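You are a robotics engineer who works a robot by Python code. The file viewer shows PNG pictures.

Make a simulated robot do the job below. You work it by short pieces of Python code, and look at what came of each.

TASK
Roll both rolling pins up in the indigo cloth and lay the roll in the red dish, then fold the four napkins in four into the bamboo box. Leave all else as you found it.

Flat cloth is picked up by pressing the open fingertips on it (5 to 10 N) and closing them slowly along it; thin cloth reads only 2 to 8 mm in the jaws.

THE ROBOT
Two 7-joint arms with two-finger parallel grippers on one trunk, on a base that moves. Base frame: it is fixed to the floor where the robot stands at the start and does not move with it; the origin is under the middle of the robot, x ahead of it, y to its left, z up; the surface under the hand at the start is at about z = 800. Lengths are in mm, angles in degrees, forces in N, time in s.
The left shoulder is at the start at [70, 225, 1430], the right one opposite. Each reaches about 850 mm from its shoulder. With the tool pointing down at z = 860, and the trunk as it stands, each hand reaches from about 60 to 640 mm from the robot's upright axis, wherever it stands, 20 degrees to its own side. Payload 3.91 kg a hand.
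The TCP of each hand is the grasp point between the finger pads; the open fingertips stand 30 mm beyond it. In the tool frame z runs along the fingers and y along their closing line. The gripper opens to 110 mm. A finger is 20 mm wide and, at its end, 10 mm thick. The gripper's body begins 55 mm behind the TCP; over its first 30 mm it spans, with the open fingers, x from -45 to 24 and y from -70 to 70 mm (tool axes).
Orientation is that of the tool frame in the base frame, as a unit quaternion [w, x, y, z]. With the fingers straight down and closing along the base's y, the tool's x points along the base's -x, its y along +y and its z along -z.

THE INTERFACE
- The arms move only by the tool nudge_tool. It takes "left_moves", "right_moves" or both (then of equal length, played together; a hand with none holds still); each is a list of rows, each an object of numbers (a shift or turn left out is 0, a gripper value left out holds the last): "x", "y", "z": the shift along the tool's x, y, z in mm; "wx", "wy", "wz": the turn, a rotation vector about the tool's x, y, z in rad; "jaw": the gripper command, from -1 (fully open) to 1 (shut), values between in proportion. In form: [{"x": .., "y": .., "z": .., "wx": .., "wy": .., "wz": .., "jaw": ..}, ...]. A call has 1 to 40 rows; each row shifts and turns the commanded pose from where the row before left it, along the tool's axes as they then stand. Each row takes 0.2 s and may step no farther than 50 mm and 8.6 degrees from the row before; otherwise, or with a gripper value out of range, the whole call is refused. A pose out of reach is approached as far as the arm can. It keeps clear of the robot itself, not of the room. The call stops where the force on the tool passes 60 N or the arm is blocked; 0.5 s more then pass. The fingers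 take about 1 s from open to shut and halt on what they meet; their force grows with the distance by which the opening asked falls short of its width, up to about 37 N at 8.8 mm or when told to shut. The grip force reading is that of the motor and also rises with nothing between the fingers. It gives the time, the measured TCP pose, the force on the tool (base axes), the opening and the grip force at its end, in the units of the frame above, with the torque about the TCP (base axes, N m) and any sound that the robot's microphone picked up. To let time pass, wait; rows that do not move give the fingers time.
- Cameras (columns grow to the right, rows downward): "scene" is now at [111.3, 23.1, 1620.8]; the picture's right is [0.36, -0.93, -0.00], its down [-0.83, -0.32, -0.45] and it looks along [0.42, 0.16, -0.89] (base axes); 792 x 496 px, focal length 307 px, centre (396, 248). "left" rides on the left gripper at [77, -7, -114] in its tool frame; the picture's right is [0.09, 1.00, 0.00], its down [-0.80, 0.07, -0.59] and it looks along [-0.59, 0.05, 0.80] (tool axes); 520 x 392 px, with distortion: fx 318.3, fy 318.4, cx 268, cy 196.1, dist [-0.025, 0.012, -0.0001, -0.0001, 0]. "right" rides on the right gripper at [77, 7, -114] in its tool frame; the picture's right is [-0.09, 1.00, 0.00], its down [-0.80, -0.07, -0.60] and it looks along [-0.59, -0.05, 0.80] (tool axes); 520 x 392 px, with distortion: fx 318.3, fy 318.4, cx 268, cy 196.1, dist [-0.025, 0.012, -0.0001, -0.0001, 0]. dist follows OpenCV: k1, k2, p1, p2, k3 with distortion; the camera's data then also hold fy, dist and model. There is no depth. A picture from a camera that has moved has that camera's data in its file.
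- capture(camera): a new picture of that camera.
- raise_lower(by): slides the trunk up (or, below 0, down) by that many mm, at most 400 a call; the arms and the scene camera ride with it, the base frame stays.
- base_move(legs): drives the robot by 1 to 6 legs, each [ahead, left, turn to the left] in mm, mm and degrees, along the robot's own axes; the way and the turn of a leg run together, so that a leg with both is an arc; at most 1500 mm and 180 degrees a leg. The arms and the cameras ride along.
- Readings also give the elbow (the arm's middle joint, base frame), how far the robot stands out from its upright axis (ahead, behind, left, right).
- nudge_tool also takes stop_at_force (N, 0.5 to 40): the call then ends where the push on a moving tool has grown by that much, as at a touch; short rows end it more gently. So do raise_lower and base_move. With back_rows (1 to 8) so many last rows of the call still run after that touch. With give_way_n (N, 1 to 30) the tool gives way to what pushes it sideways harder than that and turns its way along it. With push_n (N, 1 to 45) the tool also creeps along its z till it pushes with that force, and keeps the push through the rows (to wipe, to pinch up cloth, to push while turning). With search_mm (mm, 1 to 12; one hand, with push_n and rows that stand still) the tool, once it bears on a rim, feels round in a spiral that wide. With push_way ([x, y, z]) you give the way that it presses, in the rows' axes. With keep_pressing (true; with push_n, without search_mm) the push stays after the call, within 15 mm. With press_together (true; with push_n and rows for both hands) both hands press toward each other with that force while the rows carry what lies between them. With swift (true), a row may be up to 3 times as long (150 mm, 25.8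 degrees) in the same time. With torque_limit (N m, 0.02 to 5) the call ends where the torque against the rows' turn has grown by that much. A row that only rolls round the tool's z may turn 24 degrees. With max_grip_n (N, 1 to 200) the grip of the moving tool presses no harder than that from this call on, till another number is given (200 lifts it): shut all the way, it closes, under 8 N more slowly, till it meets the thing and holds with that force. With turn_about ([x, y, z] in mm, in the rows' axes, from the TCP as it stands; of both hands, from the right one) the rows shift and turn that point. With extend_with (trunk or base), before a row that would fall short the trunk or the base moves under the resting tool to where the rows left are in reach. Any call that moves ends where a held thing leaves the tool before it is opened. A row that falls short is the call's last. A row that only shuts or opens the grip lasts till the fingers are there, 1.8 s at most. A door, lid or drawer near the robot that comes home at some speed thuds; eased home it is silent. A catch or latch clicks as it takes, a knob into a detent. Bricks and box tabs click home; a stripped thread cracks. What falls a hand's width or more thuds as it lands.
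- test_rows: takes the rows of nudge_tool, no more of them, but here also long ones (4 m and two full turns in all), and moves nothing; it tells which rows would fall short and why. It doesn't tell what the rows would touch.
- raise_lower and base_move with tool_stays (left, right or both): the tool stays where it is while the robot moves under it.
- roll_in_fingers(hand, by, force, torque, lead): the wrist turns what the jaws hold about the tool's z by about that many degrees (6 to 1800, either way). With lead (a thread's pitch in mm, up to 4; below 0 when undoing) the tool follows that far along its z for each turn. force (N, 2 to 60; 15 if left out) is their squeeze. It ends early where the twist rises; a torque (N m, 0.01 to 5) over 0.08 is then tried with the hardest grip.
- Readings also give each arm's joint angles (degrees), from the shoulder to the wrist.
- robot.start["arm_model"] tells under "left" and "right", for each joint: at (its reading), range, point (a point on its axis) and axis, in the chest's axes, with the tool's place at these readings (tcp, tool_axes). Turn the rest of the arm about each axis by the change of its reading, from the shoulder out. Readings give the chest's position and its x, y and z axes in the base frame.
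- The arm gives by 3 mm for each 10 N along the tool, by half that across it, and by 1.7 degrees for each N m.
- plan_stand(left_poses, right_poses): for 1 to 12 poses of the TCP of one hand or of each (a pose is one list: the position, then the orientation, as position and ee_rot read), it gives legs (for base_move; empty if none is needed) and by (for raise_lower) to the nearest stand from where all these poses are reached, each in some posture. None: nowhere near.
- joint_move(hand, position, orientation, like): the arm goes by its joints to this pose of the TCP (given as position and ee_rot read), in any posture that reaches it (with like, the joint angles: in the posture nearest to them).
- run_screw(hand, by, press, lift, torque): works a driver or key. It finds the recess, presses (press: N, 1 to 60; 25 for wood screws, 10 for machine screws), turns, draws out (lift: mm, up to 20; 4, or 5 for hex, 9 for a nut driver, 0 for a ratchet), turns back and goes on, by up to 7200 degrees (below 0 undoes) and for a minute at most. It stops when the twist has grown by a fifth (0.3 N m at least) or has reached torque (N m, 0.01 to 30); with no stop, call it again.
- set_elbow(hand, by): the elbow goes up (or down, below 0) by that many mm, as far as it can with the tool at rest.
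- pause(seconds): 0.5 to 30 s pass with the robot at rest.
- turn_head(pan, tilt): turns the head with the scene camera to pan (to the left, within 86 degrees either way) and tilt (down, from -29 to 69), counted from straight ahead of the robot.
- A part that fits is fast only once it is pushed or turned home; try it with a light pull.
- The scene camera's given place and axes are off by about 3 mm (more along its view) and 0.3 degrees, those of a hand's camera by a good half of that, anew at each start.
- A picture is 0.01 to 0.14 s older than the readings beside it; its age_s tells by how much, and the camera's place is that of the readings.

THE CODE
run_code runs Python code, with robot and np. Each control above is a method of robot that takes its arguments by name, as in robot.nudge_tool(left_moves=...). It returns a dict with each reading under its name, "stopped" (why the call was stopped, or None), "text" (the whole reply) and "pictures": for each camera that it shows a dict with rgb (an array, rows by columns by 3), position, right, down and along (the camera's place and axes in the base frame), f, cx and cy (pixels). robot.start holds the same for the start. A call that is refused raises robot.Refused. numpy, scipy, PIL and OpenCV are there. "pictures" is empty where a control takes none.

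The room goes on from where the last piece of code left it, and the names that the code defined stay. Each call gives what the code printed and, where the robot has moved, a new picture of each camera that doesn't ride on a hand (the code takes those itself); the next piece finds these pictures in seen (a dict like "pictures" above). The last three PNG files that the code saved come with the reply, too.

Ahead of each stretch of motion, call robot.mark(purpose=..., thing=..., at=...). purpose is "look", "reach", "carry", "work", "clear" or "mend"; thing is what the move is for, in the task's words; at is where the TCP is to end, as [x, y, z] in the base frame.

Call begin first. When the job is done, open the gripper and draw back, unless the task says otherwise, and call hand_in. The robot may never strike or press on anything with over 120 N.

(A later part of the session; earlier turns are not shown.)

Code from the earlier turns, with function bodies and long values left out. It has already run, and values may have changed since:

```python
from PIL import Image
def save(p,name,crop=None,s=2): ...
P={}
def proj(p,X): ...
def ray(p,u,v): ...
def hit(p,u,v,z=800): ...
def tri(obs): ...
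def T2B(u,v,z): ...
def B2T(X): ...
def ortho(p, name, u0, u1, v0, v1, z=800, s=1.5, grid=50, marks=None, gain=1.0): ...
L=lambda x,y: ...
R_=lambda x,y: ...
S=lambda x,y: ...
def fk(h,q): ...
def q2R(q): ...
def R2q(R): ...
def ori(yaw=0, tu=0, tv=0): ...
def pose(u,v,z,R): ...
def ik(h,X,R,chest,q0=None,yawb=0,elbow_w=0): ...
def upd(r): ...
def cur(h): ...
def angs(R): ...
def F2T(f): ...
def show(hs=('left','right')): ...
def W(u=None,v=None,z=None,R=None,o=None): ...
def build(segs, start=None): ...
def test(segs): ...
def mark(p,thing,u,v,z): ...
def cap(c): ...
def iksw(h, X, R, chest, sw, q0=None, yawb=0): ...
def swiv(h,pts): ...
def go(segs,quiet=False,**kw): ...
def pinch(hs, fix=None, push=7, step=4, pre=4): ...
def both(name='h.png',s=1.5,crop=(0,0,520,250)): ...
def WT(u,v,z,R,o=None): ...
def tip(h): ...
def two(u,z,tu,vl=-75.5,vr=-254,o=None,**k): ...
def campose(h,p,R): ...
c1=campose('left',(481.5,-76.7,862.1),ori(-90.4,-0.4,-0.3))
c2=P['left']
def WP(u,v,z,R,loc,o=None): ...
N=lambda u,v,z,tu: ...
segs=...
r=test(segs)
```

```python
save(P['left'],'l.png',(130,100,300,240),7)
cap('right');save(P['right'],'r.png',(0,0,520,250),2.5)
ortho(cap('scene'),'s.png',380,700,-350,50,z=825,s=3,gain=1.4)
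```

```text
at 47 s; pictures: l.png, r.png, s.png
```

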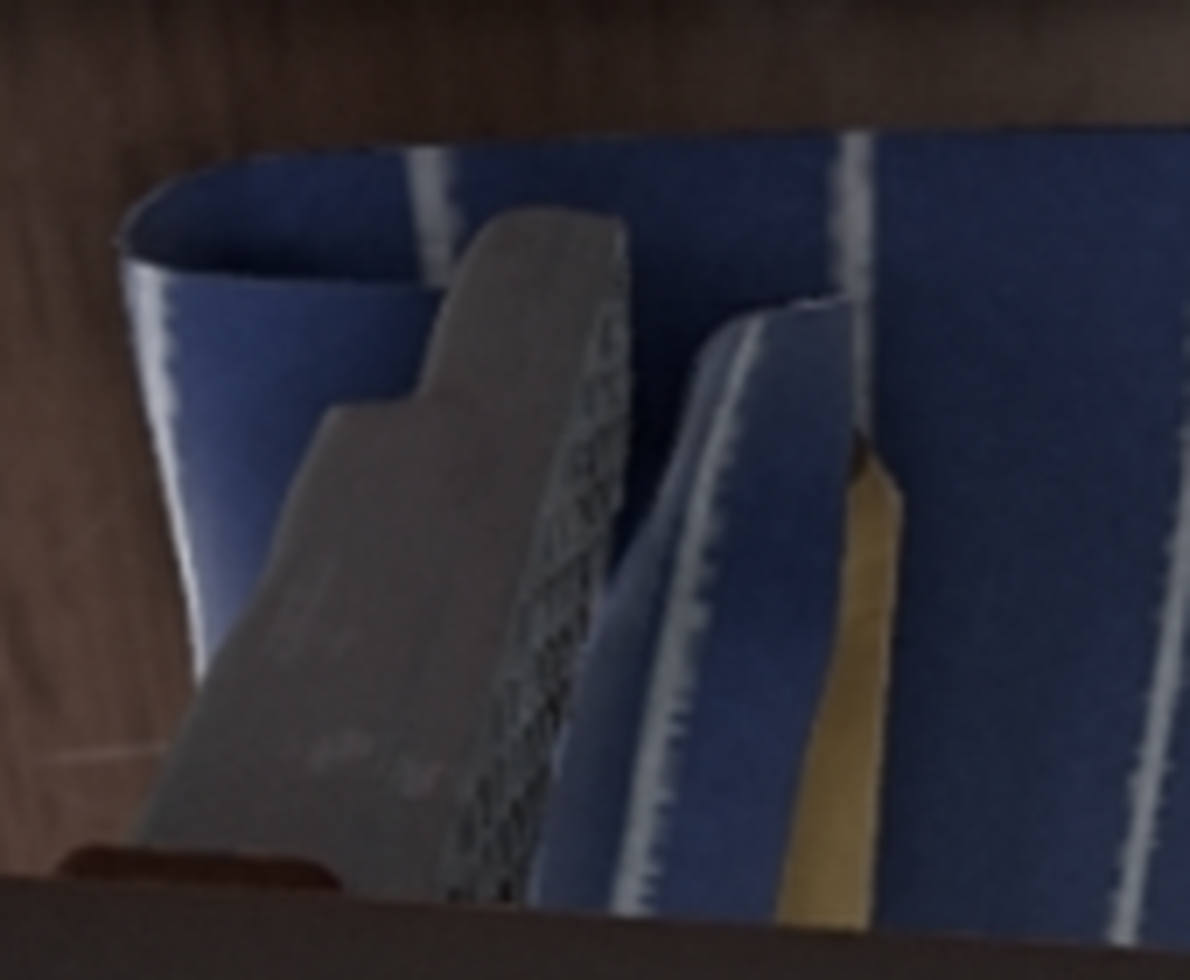

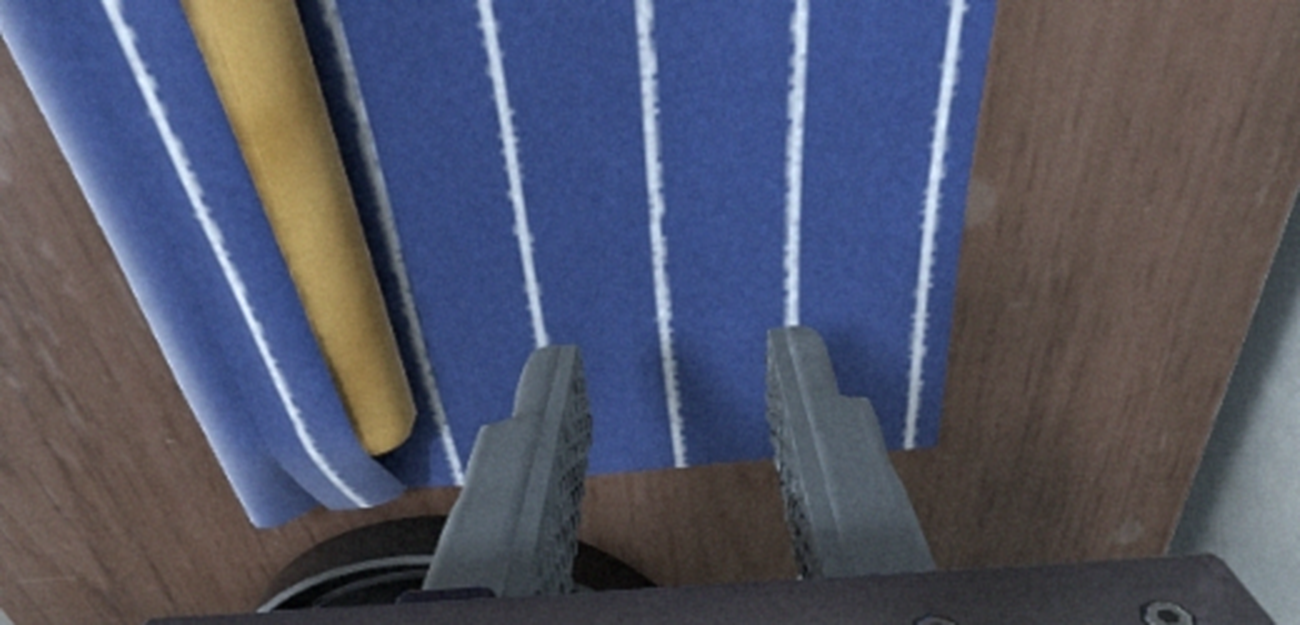

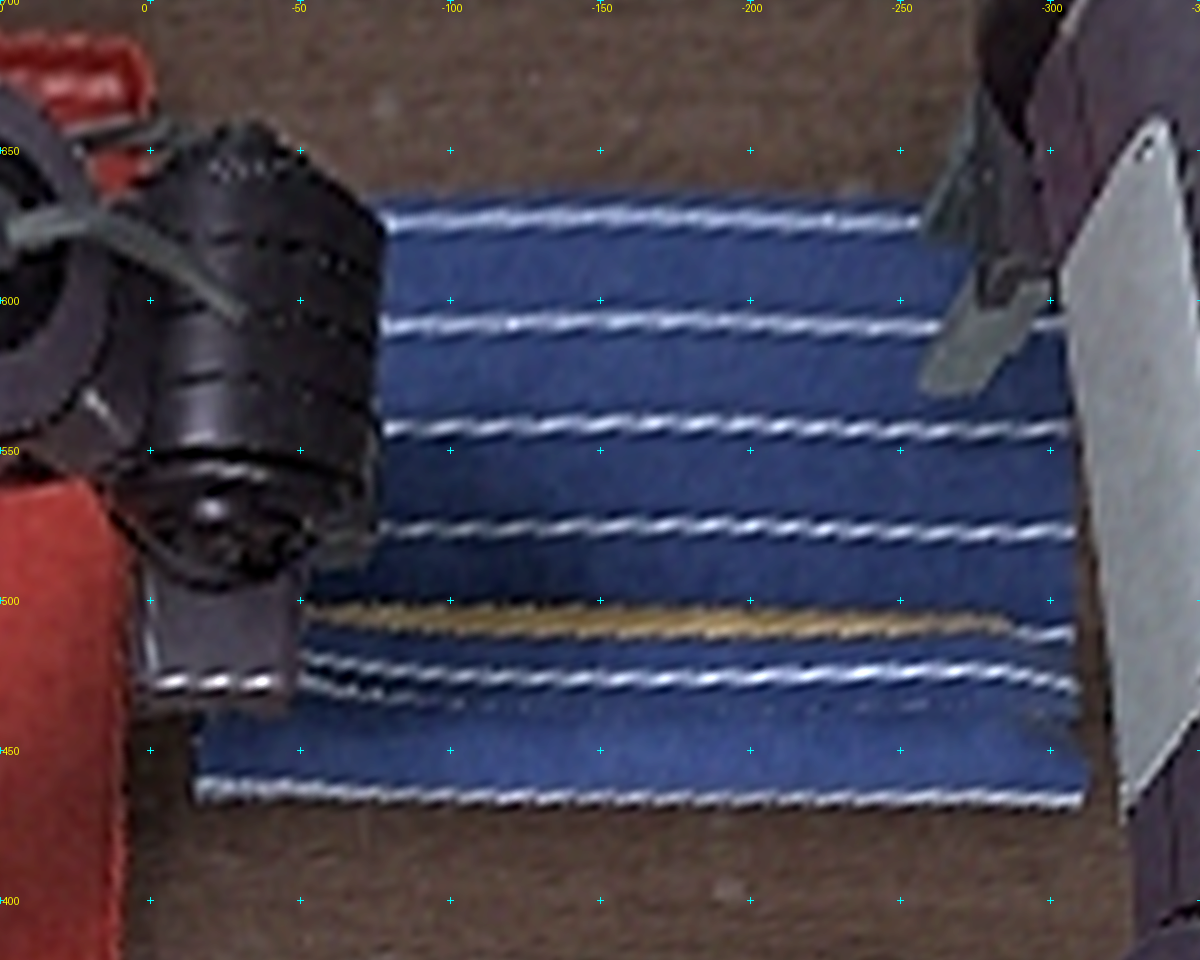

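```python
go([dict(left=N(484,-22,833,-10),s=4),dict(left=N(497,-26,833,-3),s=4),dict(left=N(506,-28,831,0),s=4)])
cap('left');save(P['left'],'l.png',(60,30,400,230),3.2)
ortho(cap('scene'),'s.png',400,600,-350,50,z=825,s=3,gain=1.4)
```

```text
L [531.5 -29.  861.3] ang [-90.8   0.2   0.1] open 49.8 grip 0.0 F [-1.4 -0.3  0. ] elb [ 278.5  175.9 1147. ] q [ 32   1 -27  50 -54 -72  -6]
t 50.2 stopped None chest [   6.4   -1.2 1390.5]
at 50 s; pictures: scene, l.png, s.png
```

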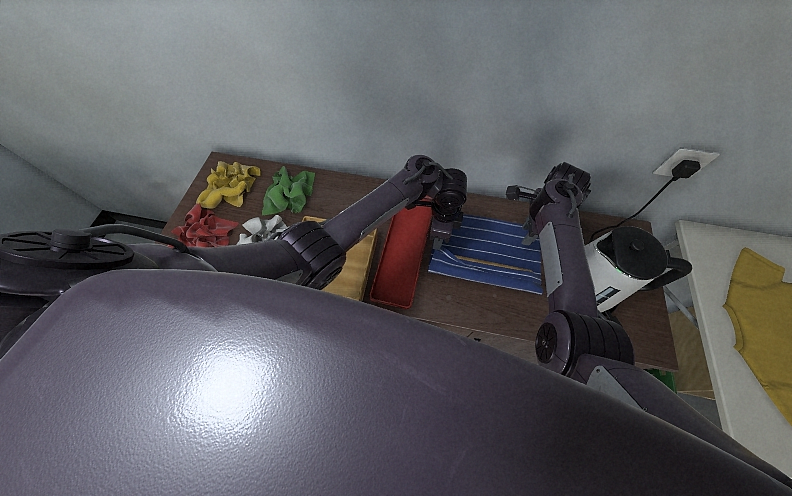

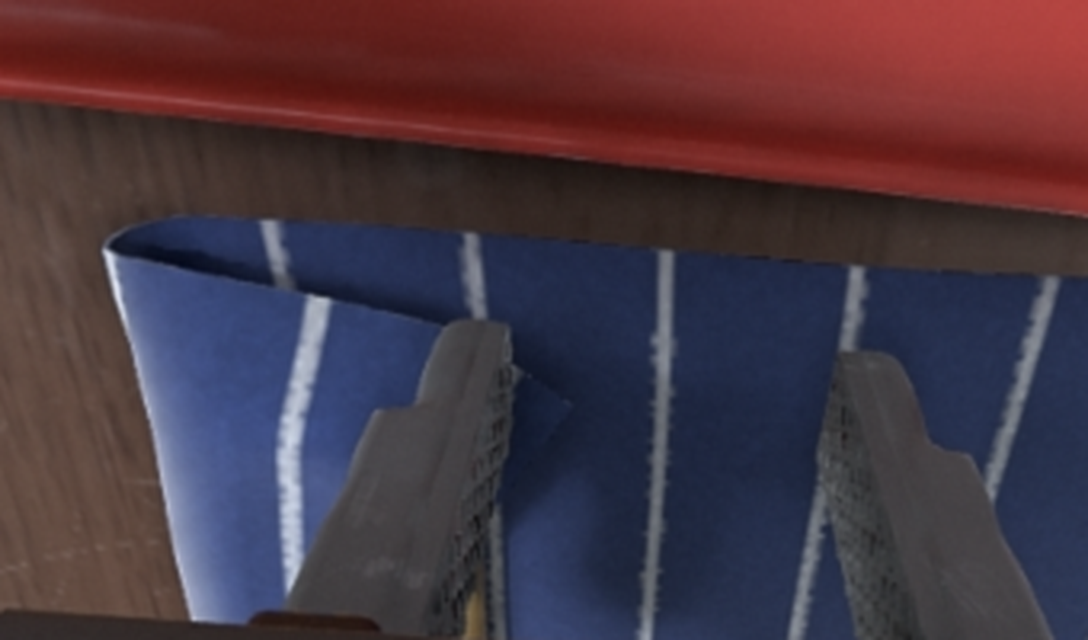

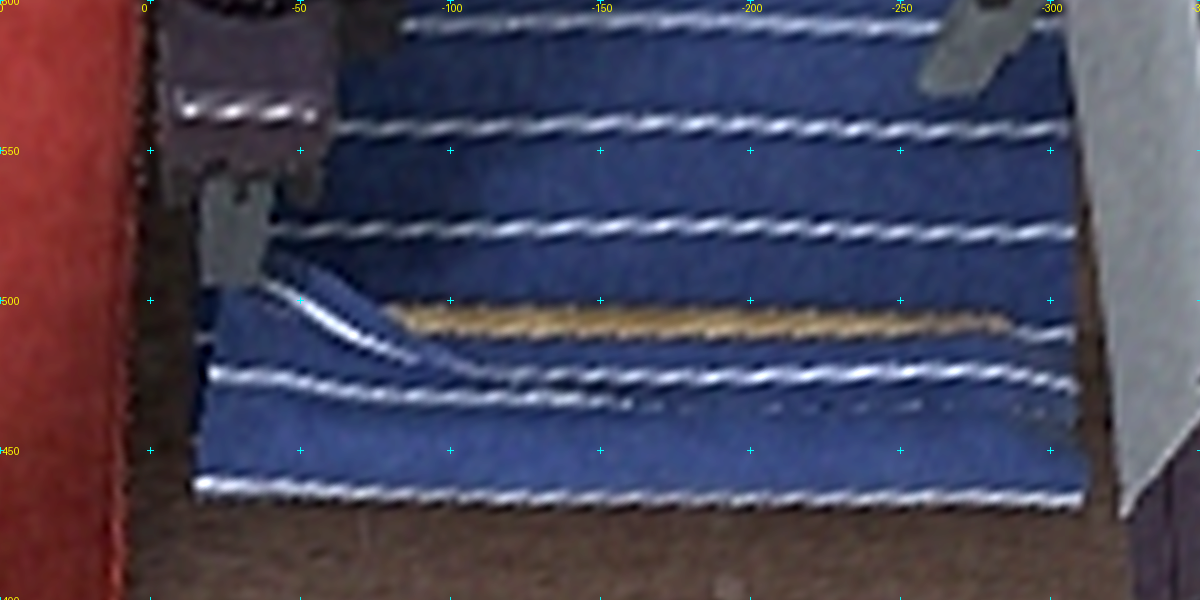

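```python
def N2(u,v,z,tu,tv,o=None,oo=50): return WP(u,v,z,ori(-90.5,tu,tv),[10,-oo/2,30],o)
segs=[dict(left=N2(496,-40,832.5,0,3),right=W(590,-260,915),s=12),dict(left=N2(495,-120,832.5,0,15),right=W(600,-262,935),s=12),dict(left=N2(495,-190,832.5,-3,28),s=12)]
r=test(segs)
if 'short' not in r['text']:
    go(segs)
    cap('left');save(P['left'],'l.png',(60,30,400,230),3.2)
    ortho(cap('scene'),'s.png',400,600,-350,50,z=825,s=3,gain=1.4)
```

```text
16 rows: every row is in reach
L [ 517.8 -184.4  863.7] ang [-90.5  -2.9  27.7] open 49.8 grip 0.0 F [ 1.5 -0.2  0.1] elb [ 268.7  128.9 1151. ] q [ 33  -8 -29  42 -41 -45 -14]
R [ 599.6 -261.7  935.7] ang [-90.5   0.2  -0. ] open 35.6 grip 0.0 F [-0.2 -0.4 -2.6] elb [ 243.9 -228.9 1177. ] q [ 40  -7  -5  45  23 -85  67]
t 54.2 stopped None chest [   6.3   -1.6 1390.5]
at 54 s; pictures: scene, l.png, s.png
```

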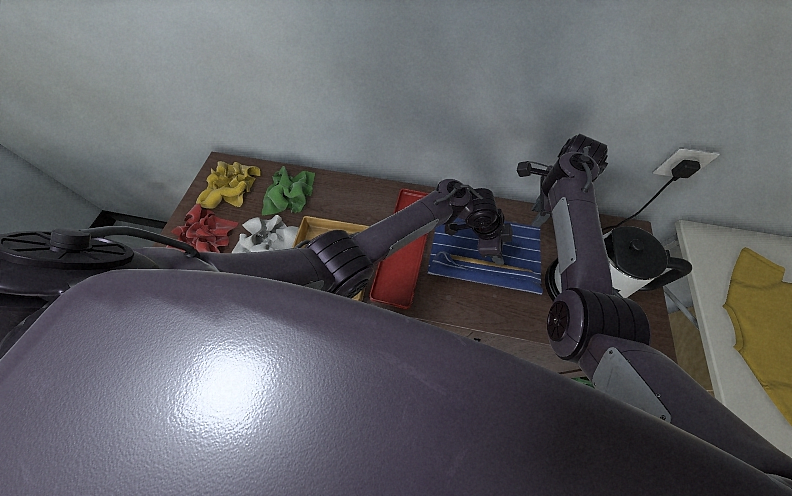

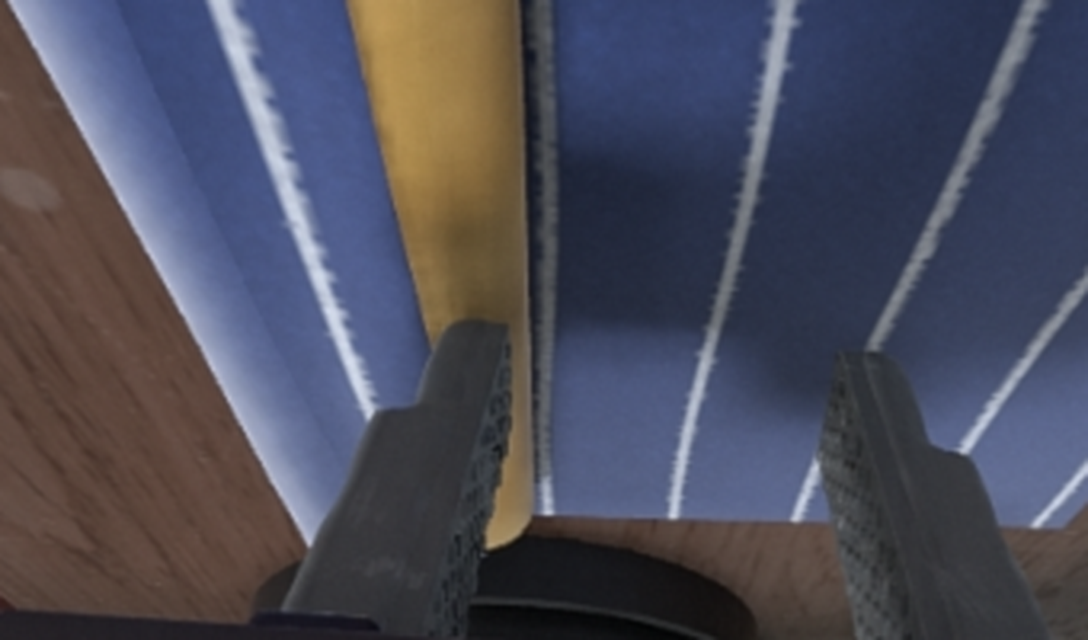

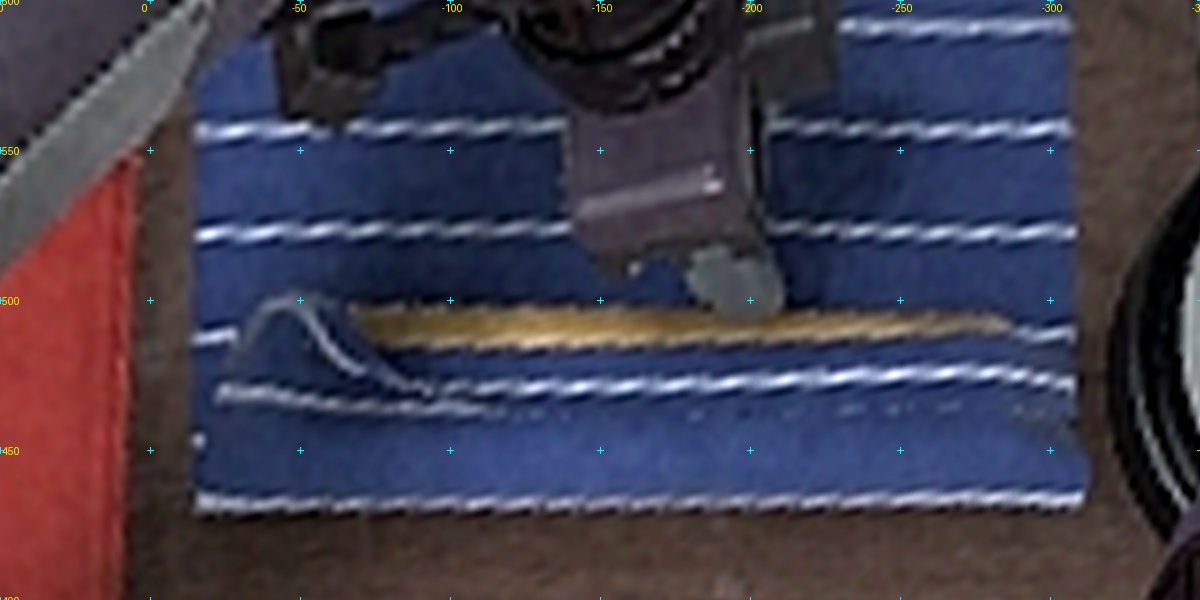

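```python
Rp=ori(-120)
NP=lambda u,v,z,o=None: WP(u,v,z,Rp,[0,-25,30],o)
segs=[dict(left=W(520,-120,905,ori(-90.5,-3,18)),right=W(590,-250,925,o=50),s=35),
      dict(left=W(560,90,920,ori(-90.5,0,0),36),right=NP(480,-110,875),s=35),
      dict(left=W(575,120,920),right=NP(478,-48,850),s=30),dict(right=NP(478,-48,831),s=7)]
r=test(segs)
if 'short' not in r['text']:
    go(segs)
    cap('right');save(P['right'],'r0.png',(60,30,400,230),3.2)
    go([dict(right=NP(481,-95,830.6),s=8)])
    cap('right');save(P['right'],'r.png',(60,30,400,230),3.2)
    ortho(cap('scene'),'s.png',400,600,-350,50,z=825,s=3,gain=1.4)
```

```text
16 rows: every row is in reach
L [574.6 120.3 920.4] ang [-90.4  -0.1   0.2] open 36.0 grip 0.0 F [ 1.  -1.4 -0.3] elb [ 263.5  207.8 1135. ] q [ 28   4   5  62 -71 -89 -17]
R [499.5 -60.  859.7] ang [-119.9   -0.2    0.4] open 49.8 grip 0.0 F [ 1.1 -0.1 -1.1] elb [ 179.3 -203.  1130. ] q [ 25  -9 -29  55 -25 -80 165]
t 59.9 stopped None chest [   6.     0.3 1390.6]
R [ 502.3 -107.7  860.9] ang [-120.    -0.1   -0.2] open 49.8 grip 0.0 F [-0.5 -0.5 -1.7] elb [ 162.3 -213.4 1121. ] q [ 21  -6 -23  60 -19 -82 152]
t 61.6 stopped None chest [   5.9    0.  1390.5]
at 63 s; pictures: scene, r0.png, r.png, s.png
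```

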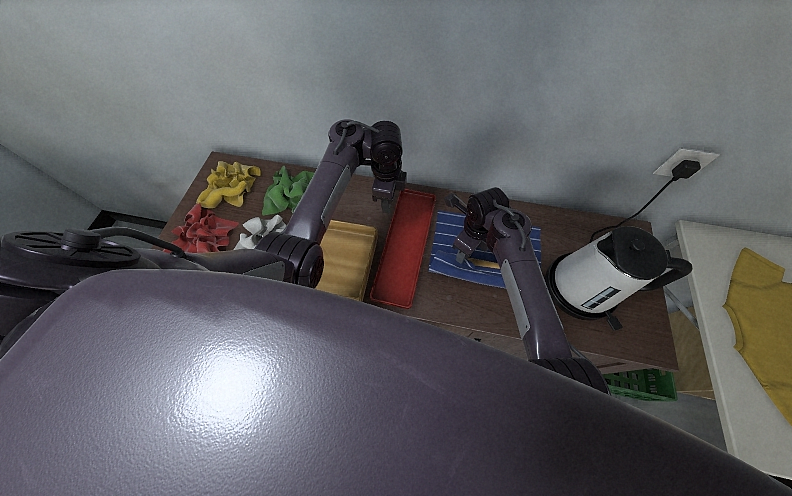

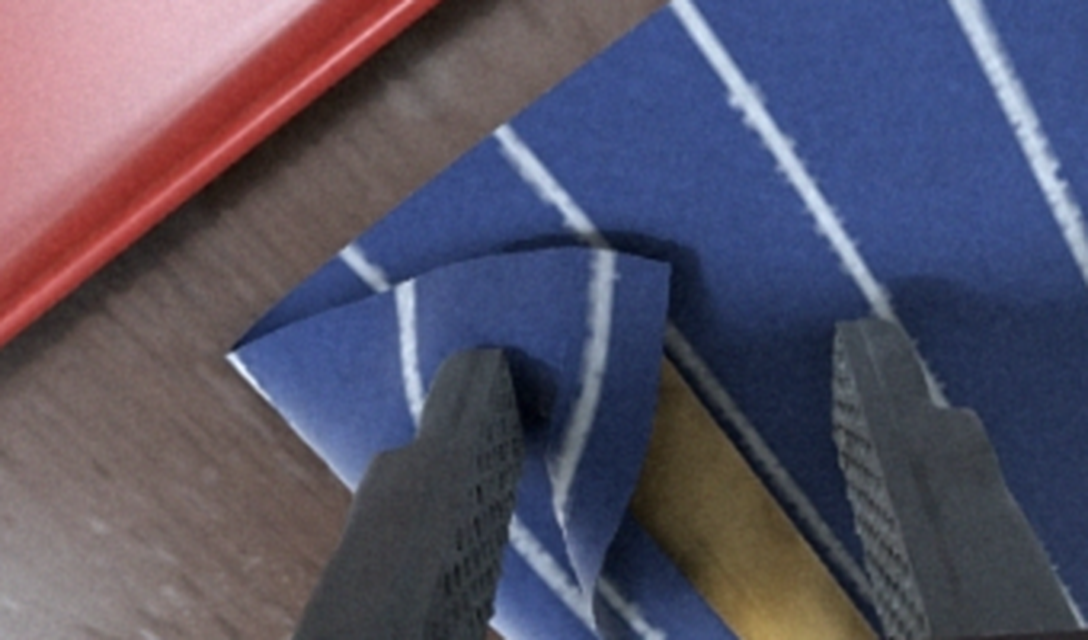

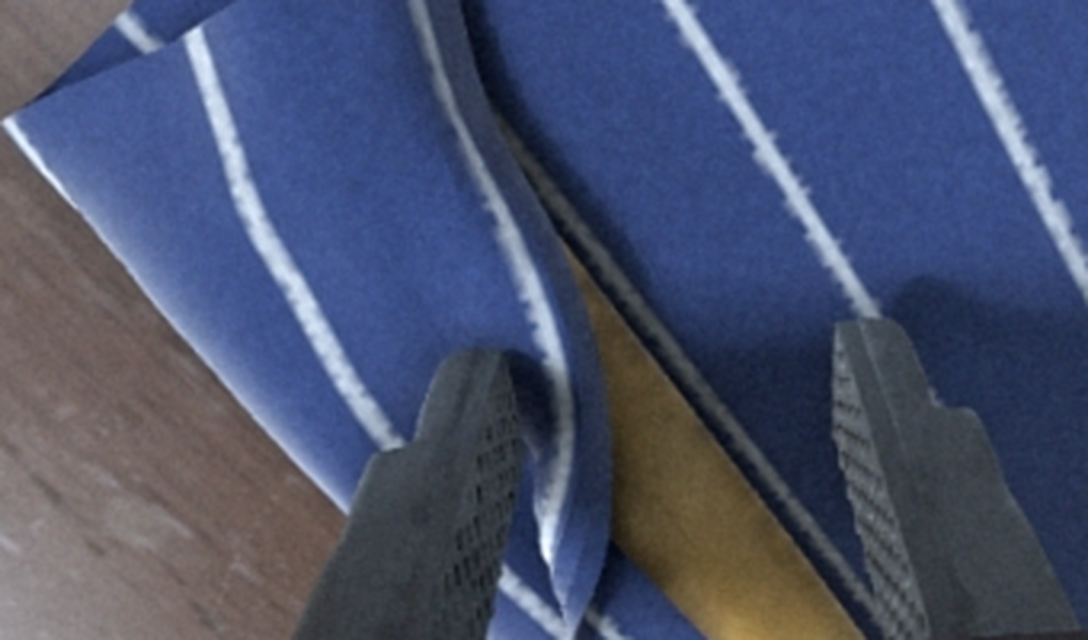

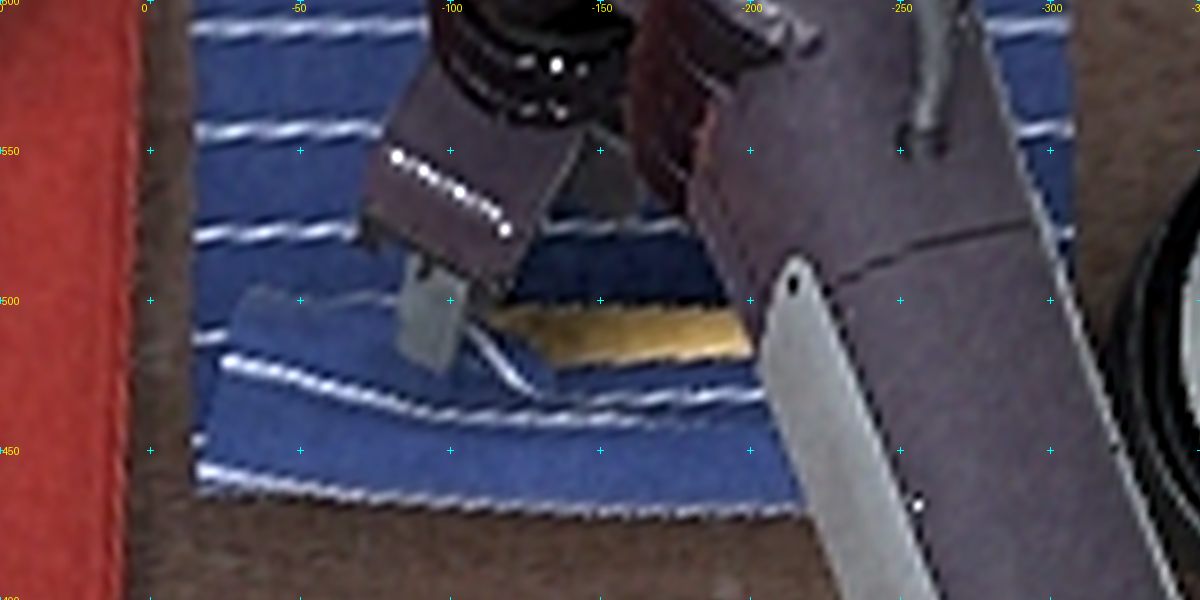

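```python
go([dict(right=NP(482,-110,831.6),s=8),dict(right=NP(483,-175,831.6),s=8)])
cap('right');save(P['right'],'r.png',(60,0,400,230),3.2)
ortho(cap('scene'),'s.png',400,600,-350,50,z=825,s=3,gain=1.4)
```

```text
R [ 504.4 -188.2  861.7] ang [-120.    -0.1   -0.2] open 49.8 grip 0.0 F [0.1 0.4 0.4] elb [ 152.2 -238.  1115. ] q [ 20  -2 -14  64 -22 -83 146]
t 65.1 stopped None chest [   5.8   -0.6 1390.5]
at 65 s; pictures: scene, r.png, s.png
```

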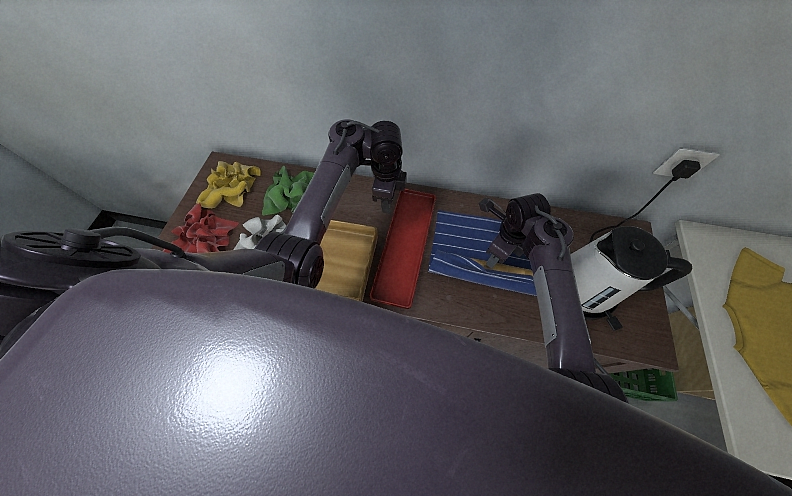

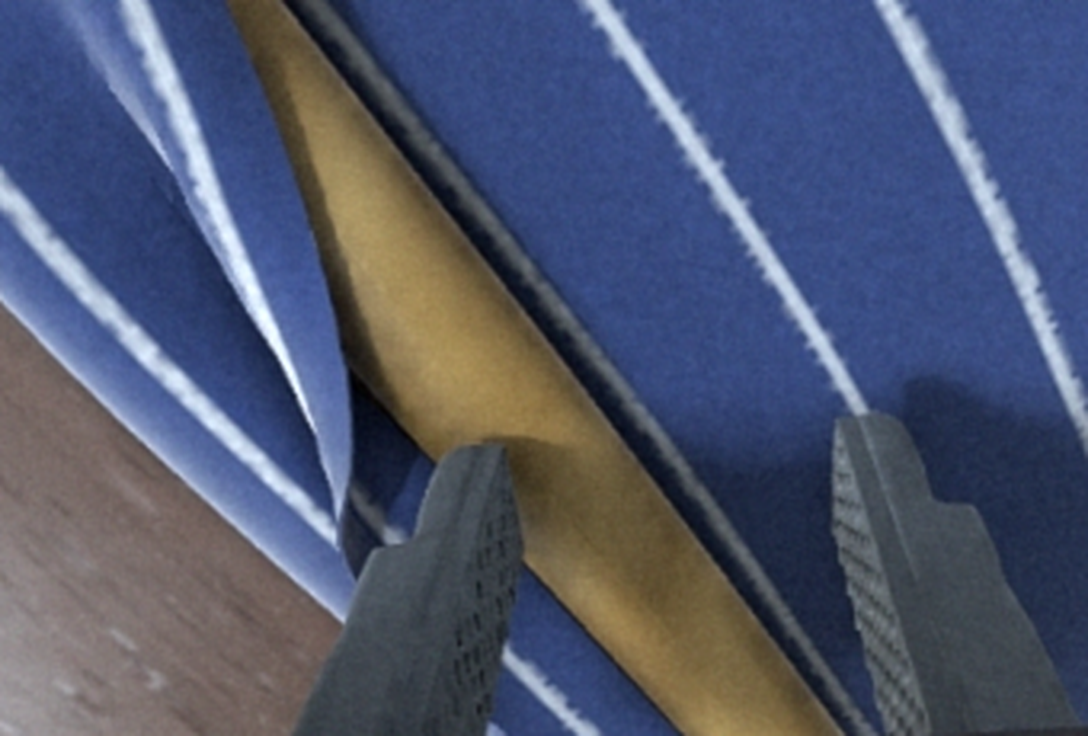

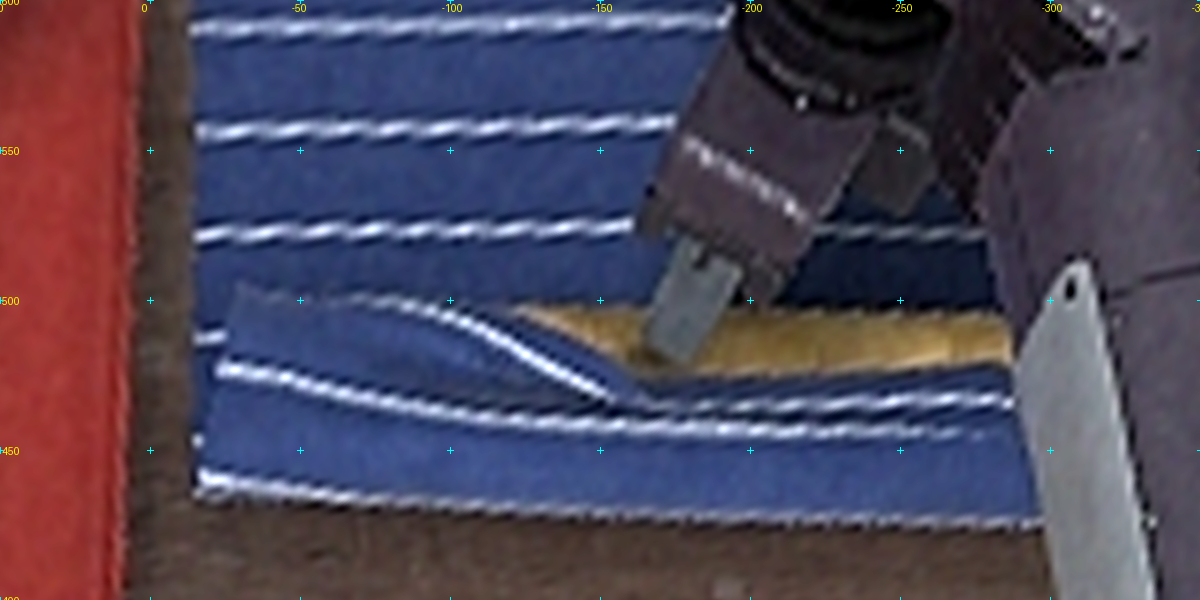

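```python
NQ=lambda u,v,z,y=-90.5,o=None: WP(u,v,z,ori(y),[0,-25,30],o)
go([dict(right=NQ(483,-195,858,-112),s=15),dict(right=NQ(442,-232,856,-92),s=20),dict(right=NQ(441,-235,831.5),s=8)],quiet=True)
cap('right');save(P['right'],'r0.png',(60,0,400,230),3.2)
go([dict(right=NQ(470,-237,831.8),s=6),dict(right=NQ(495,-242,831.8),s=6),dict(right=NQ(510,-246,828),s=6)])
cap('right');save(P['right'],'r.png',(60,0,400,230),3.2)
ortho(cap('scene'),'s.png',400,600,-350,50,z=825,s=3,gain=1.4)
```

```text
R [ 534.7 -245.9  858.2] ang [-90.2  -0.4  -0. ] open 49.8 grip 0.0 F [-1.1 -0.2 -0.6] elb [ 190.5 -269.7 1138. ] q [ 29   3 -11  52 -34 -77 122]
t 70.5 stopped None chest [   6.3   -0.6 1390.7]
at 70 s; pictures: scene, r0.png, r.png, s.png
```

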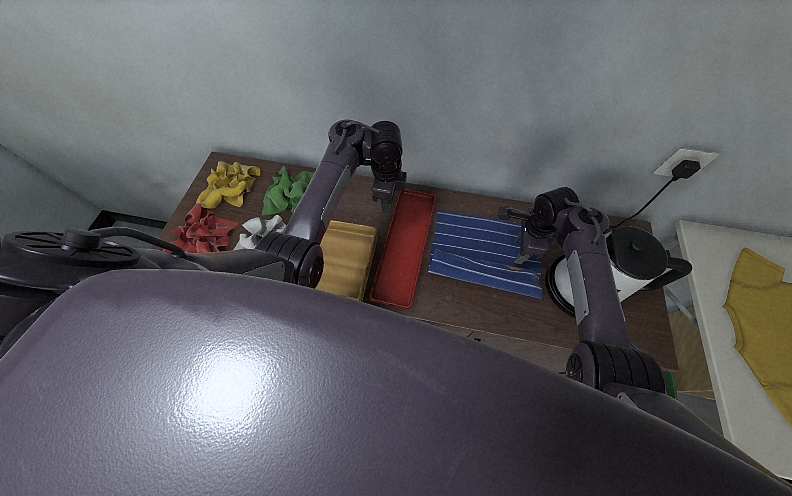

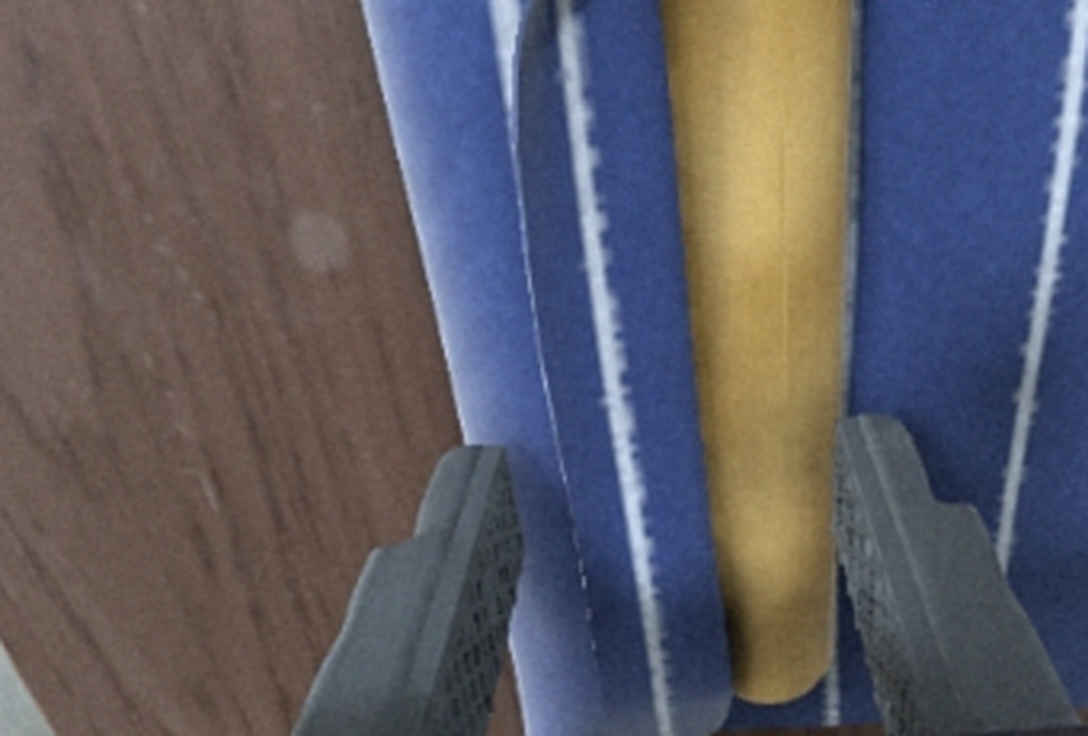

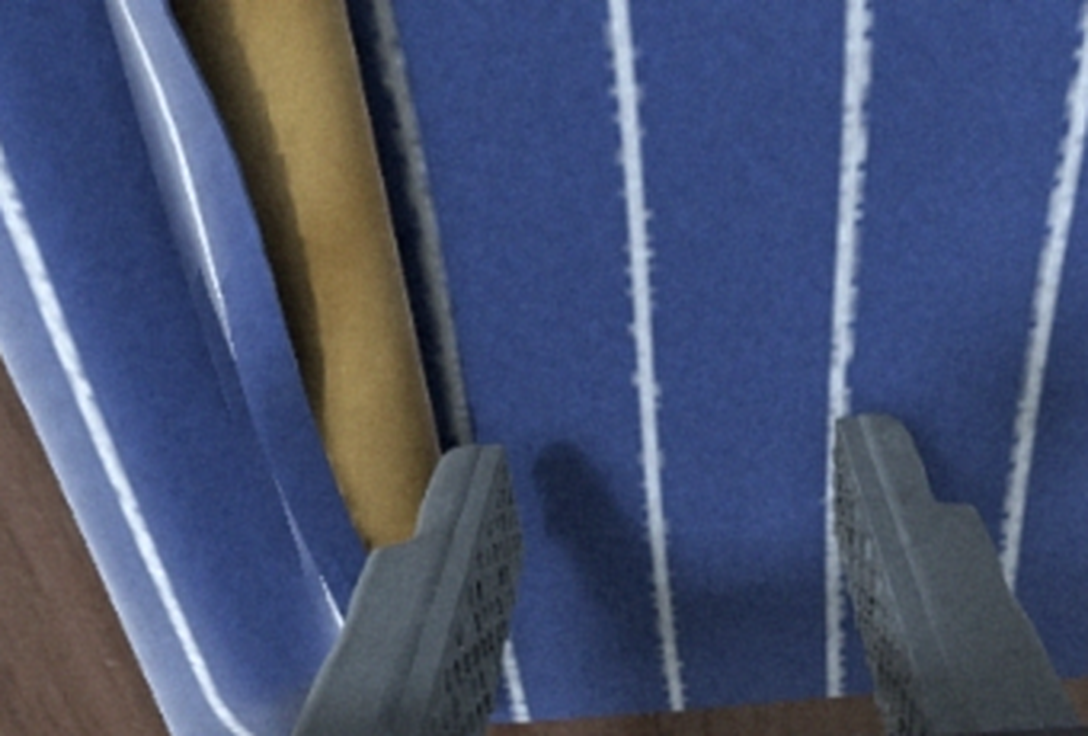

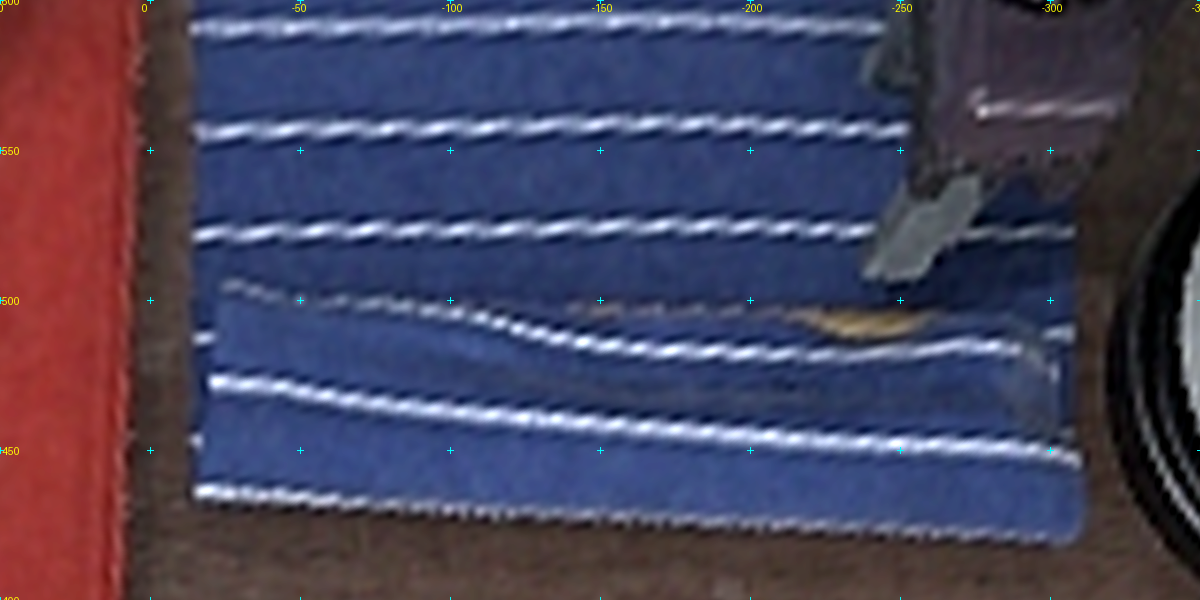

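```python
cap('left');cap('right')
q=proj(P['left'],np.array([T2B(470,-20,815),T2B(470,-310,815)]));print(q)
save(P['left'],'l.png',(80,80,300,260),5)
save(P['right'],'r.png',(0,0,300,260),4)
```

```text
[[145.3 235.3]
 [175.  376.3]]
at 70 s; pictures: l.png, r.png
```

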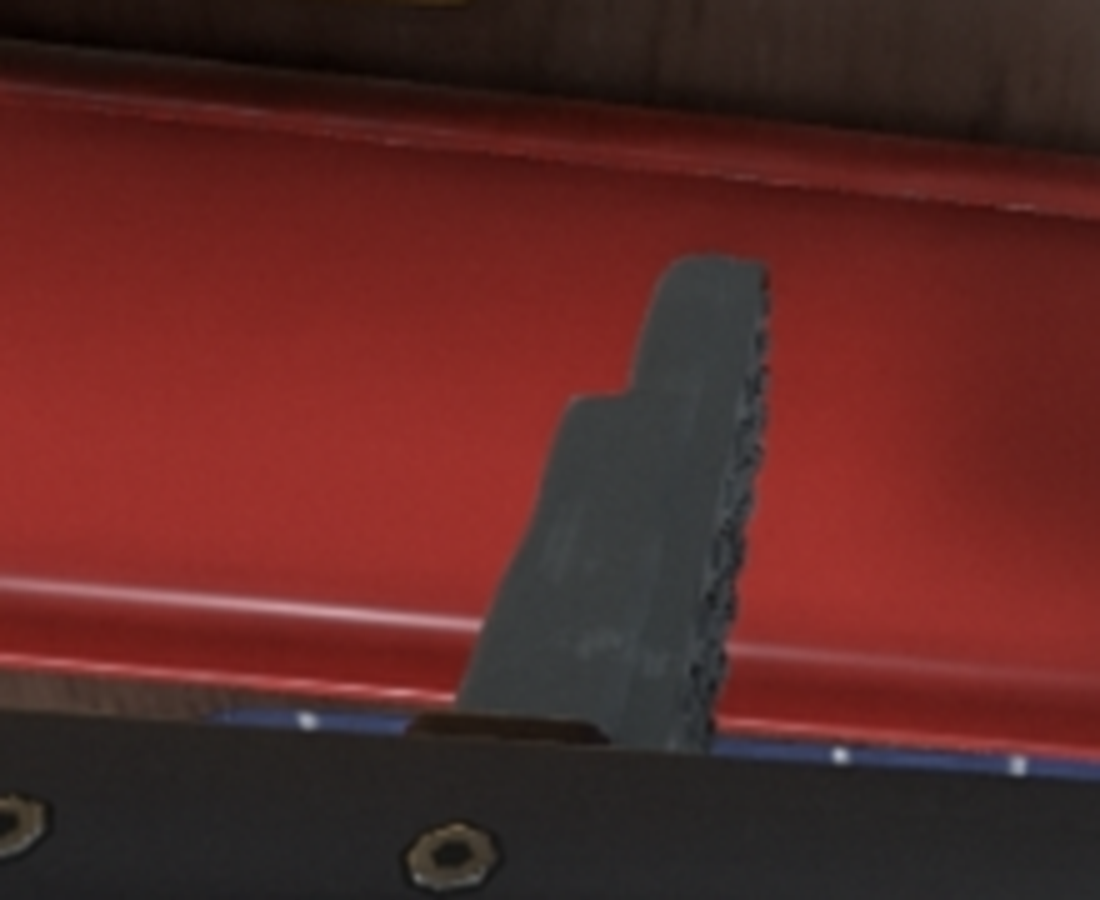

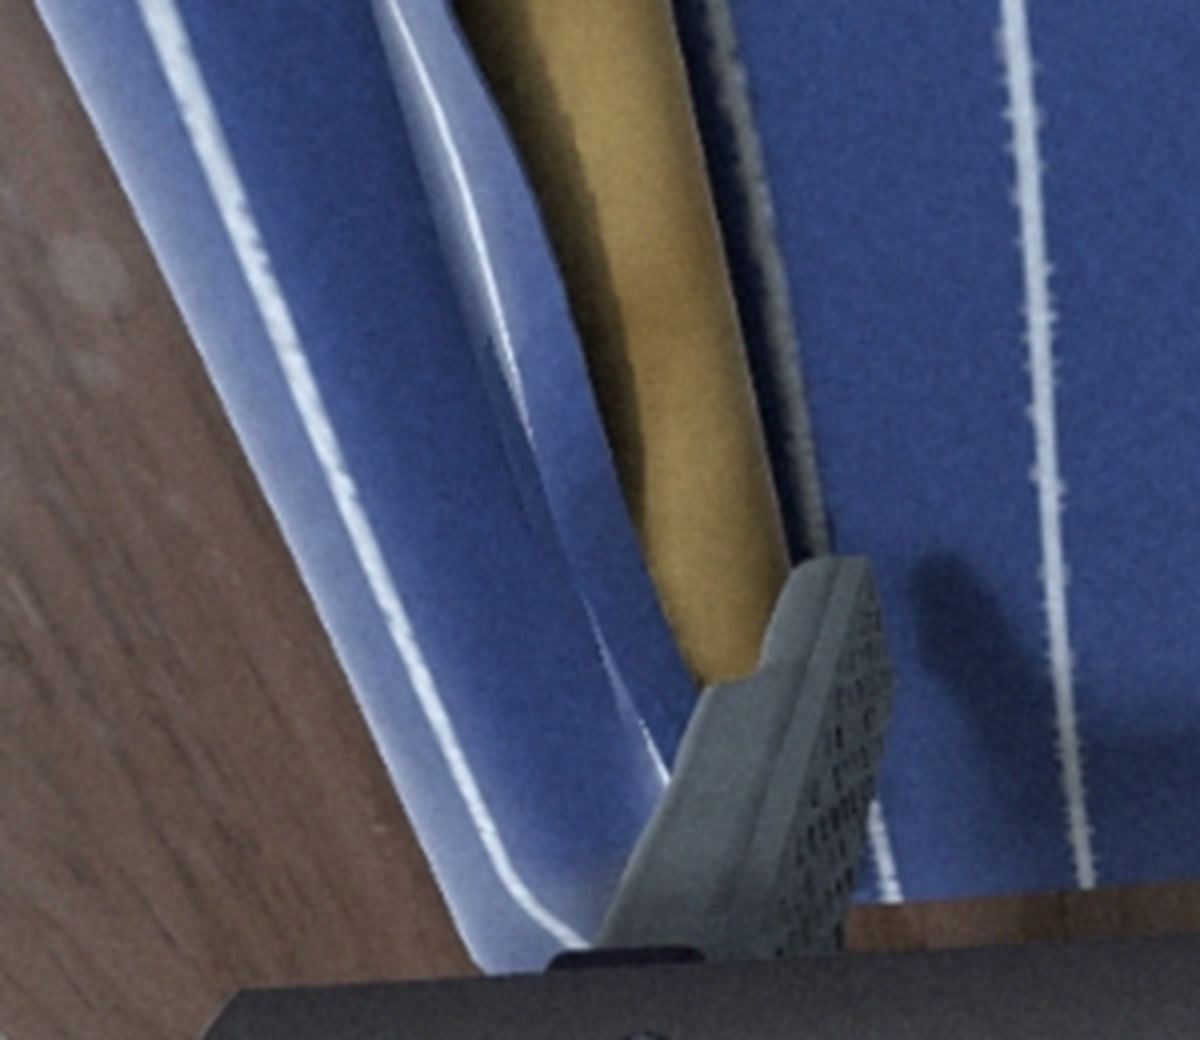

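```python
for n,px in [('edge',(452,5)),('edge',(530,180)),('edge',(585,350)),('edge',(640,540)),('stripe1',(400,30)),('stripe1',(470,220)),('stripe1',(520,400)),('stripe2',(240,220)),('stripe2',(390,600)),('rear',(150,240)),('rear',(330,640))]:
    print(n,[B2T(hit(P['right'],px[0]/4-.5,px[1]/4-.5,z)) for z in(820,830,840)])
c=P['scene'];C=B2T(c['position']);print(C)
for n,u in[('edge',492),('stripe1',479),('stripe2',452),('rear',422)]:
    print(n,[round(C[0]+(u-C[0])*(C[2]-z)/(C[2]-825),1) for z in(820,830,840)])
print(B2T(hit(P['right'],715/4,220/4,814.5)))
```

```text
edge [array([ 477.6, -175.1,  820. ]), array([ 481.8, -174.7,  830. ]), array([ 485.9, -174.3,  840. ])]
edge [array([ 479.9, -192. ,  820. ]), array([ 484. , -190.5,  830. ]), array([ 488., -189.,  840.])]
edge [array([ 480.1, -210.8,  820. ]), array([ 484.1, -208.1,  830. ]), array([ 488.1, -205.3,  840. ])]
edge [array([ 479.5, -235.5,  820. ]), array([ 483.5, -231.1,  830. ]), array([ 487.6, -226.7,  840. ])]
stripe1 [array([ 471.4, -176.7,  820. ]), array([ 476. , -176.2,  830. ]), array([ 480.5, -175.7,  840. ])]
stripe1 [array([ 471.8, -195.4,  820. ]), array([ 476.4, -193.6,  830. ]), array([ 480.9, -191.9,  840. ])]
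stripe1 [array([ 470.3, -215.9,  820. ]), array([ 475. , -212.8,  830. ]), array([ 479.6, -209.7,  840. ])]
stripe2 [array([ 446. , -192.8,  820. ]), array([ 452.3, -191.2,  830. ]), array([ 458.6, -189.7,  840. ])]
stripe2 [array([ 443.4, -240.7,  820. ]), array([ 449.9, -236. ,  830. ]), array([ 456.3, -231.2,  840. ])]
rear [array([ 434.9, -193.8,  820. ]), array([ 441.9, -192.2,  830. ]), array([ 448.8, -190.5,  840. ])]
rear [array([ 432.7, -245.8,  820. ]), array([ 439.8, -240.7,  830. ]), array([ 446.9, -235.7,  840. ])]
[ 117.9    3.8 1581. ]
edge [np.float64(494.5), np.float64(489.5), np.float64(484.6)]
stripe1 [np.float64(481.4), np.float64(476.6), np.float64(471.8)]
stripe2 [np.float64(454.2), np.float64(449.8), np.float64(445.4)]
rear [np.float64(424.0), np.float64(420.0), np.float64(416.0)]
[ 497.8 -199.4  814.5]
at 70 s; pictures: none, as the robot has not moved
```

```python
R0=ori(-90.5)
go([dict(right=WT(528,-238,848,R0,24),s=15),dict(right=WT(482,-203,848,R0),s=20),dict(right=WT(481,-202,829.8,R0),s=7)])
cap('right');save(P['right'],'r0.png',(100,0,400,230),3.2)
go([dict(right=WT(486,-202,829.8,R0,0),n=4)])
cap('right');save(P['right'],'r.png',(100,0,400,230),3.2)
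```

```text
R [ 480.8 -202.3  859.9] ang [-90.6   0.2   0.1] open 23.8 grip 0.0 F [-0.4 -0.6 -0.2] elb [ 135.9 -250.6 1109. ] q [ 17   1 -12  68 -35 -83 127]
t 72.5 stopped None chest [   5.6   -0.4 1390.7]
R [ 486.8 -201.4  859.9] ang [-90.6   0.3   0.1] open 1.7 grip 36.6 F [-0.2 -0.5  1.7] elb [ 142.  -250.6 1112. ] q [ 18   1 -12  66 -34 -83 127]
t 73.6 stopped None chest [   5.6   -0.4 1390.7]
at 74 s; pictures: scene, r0.png, r.png
```

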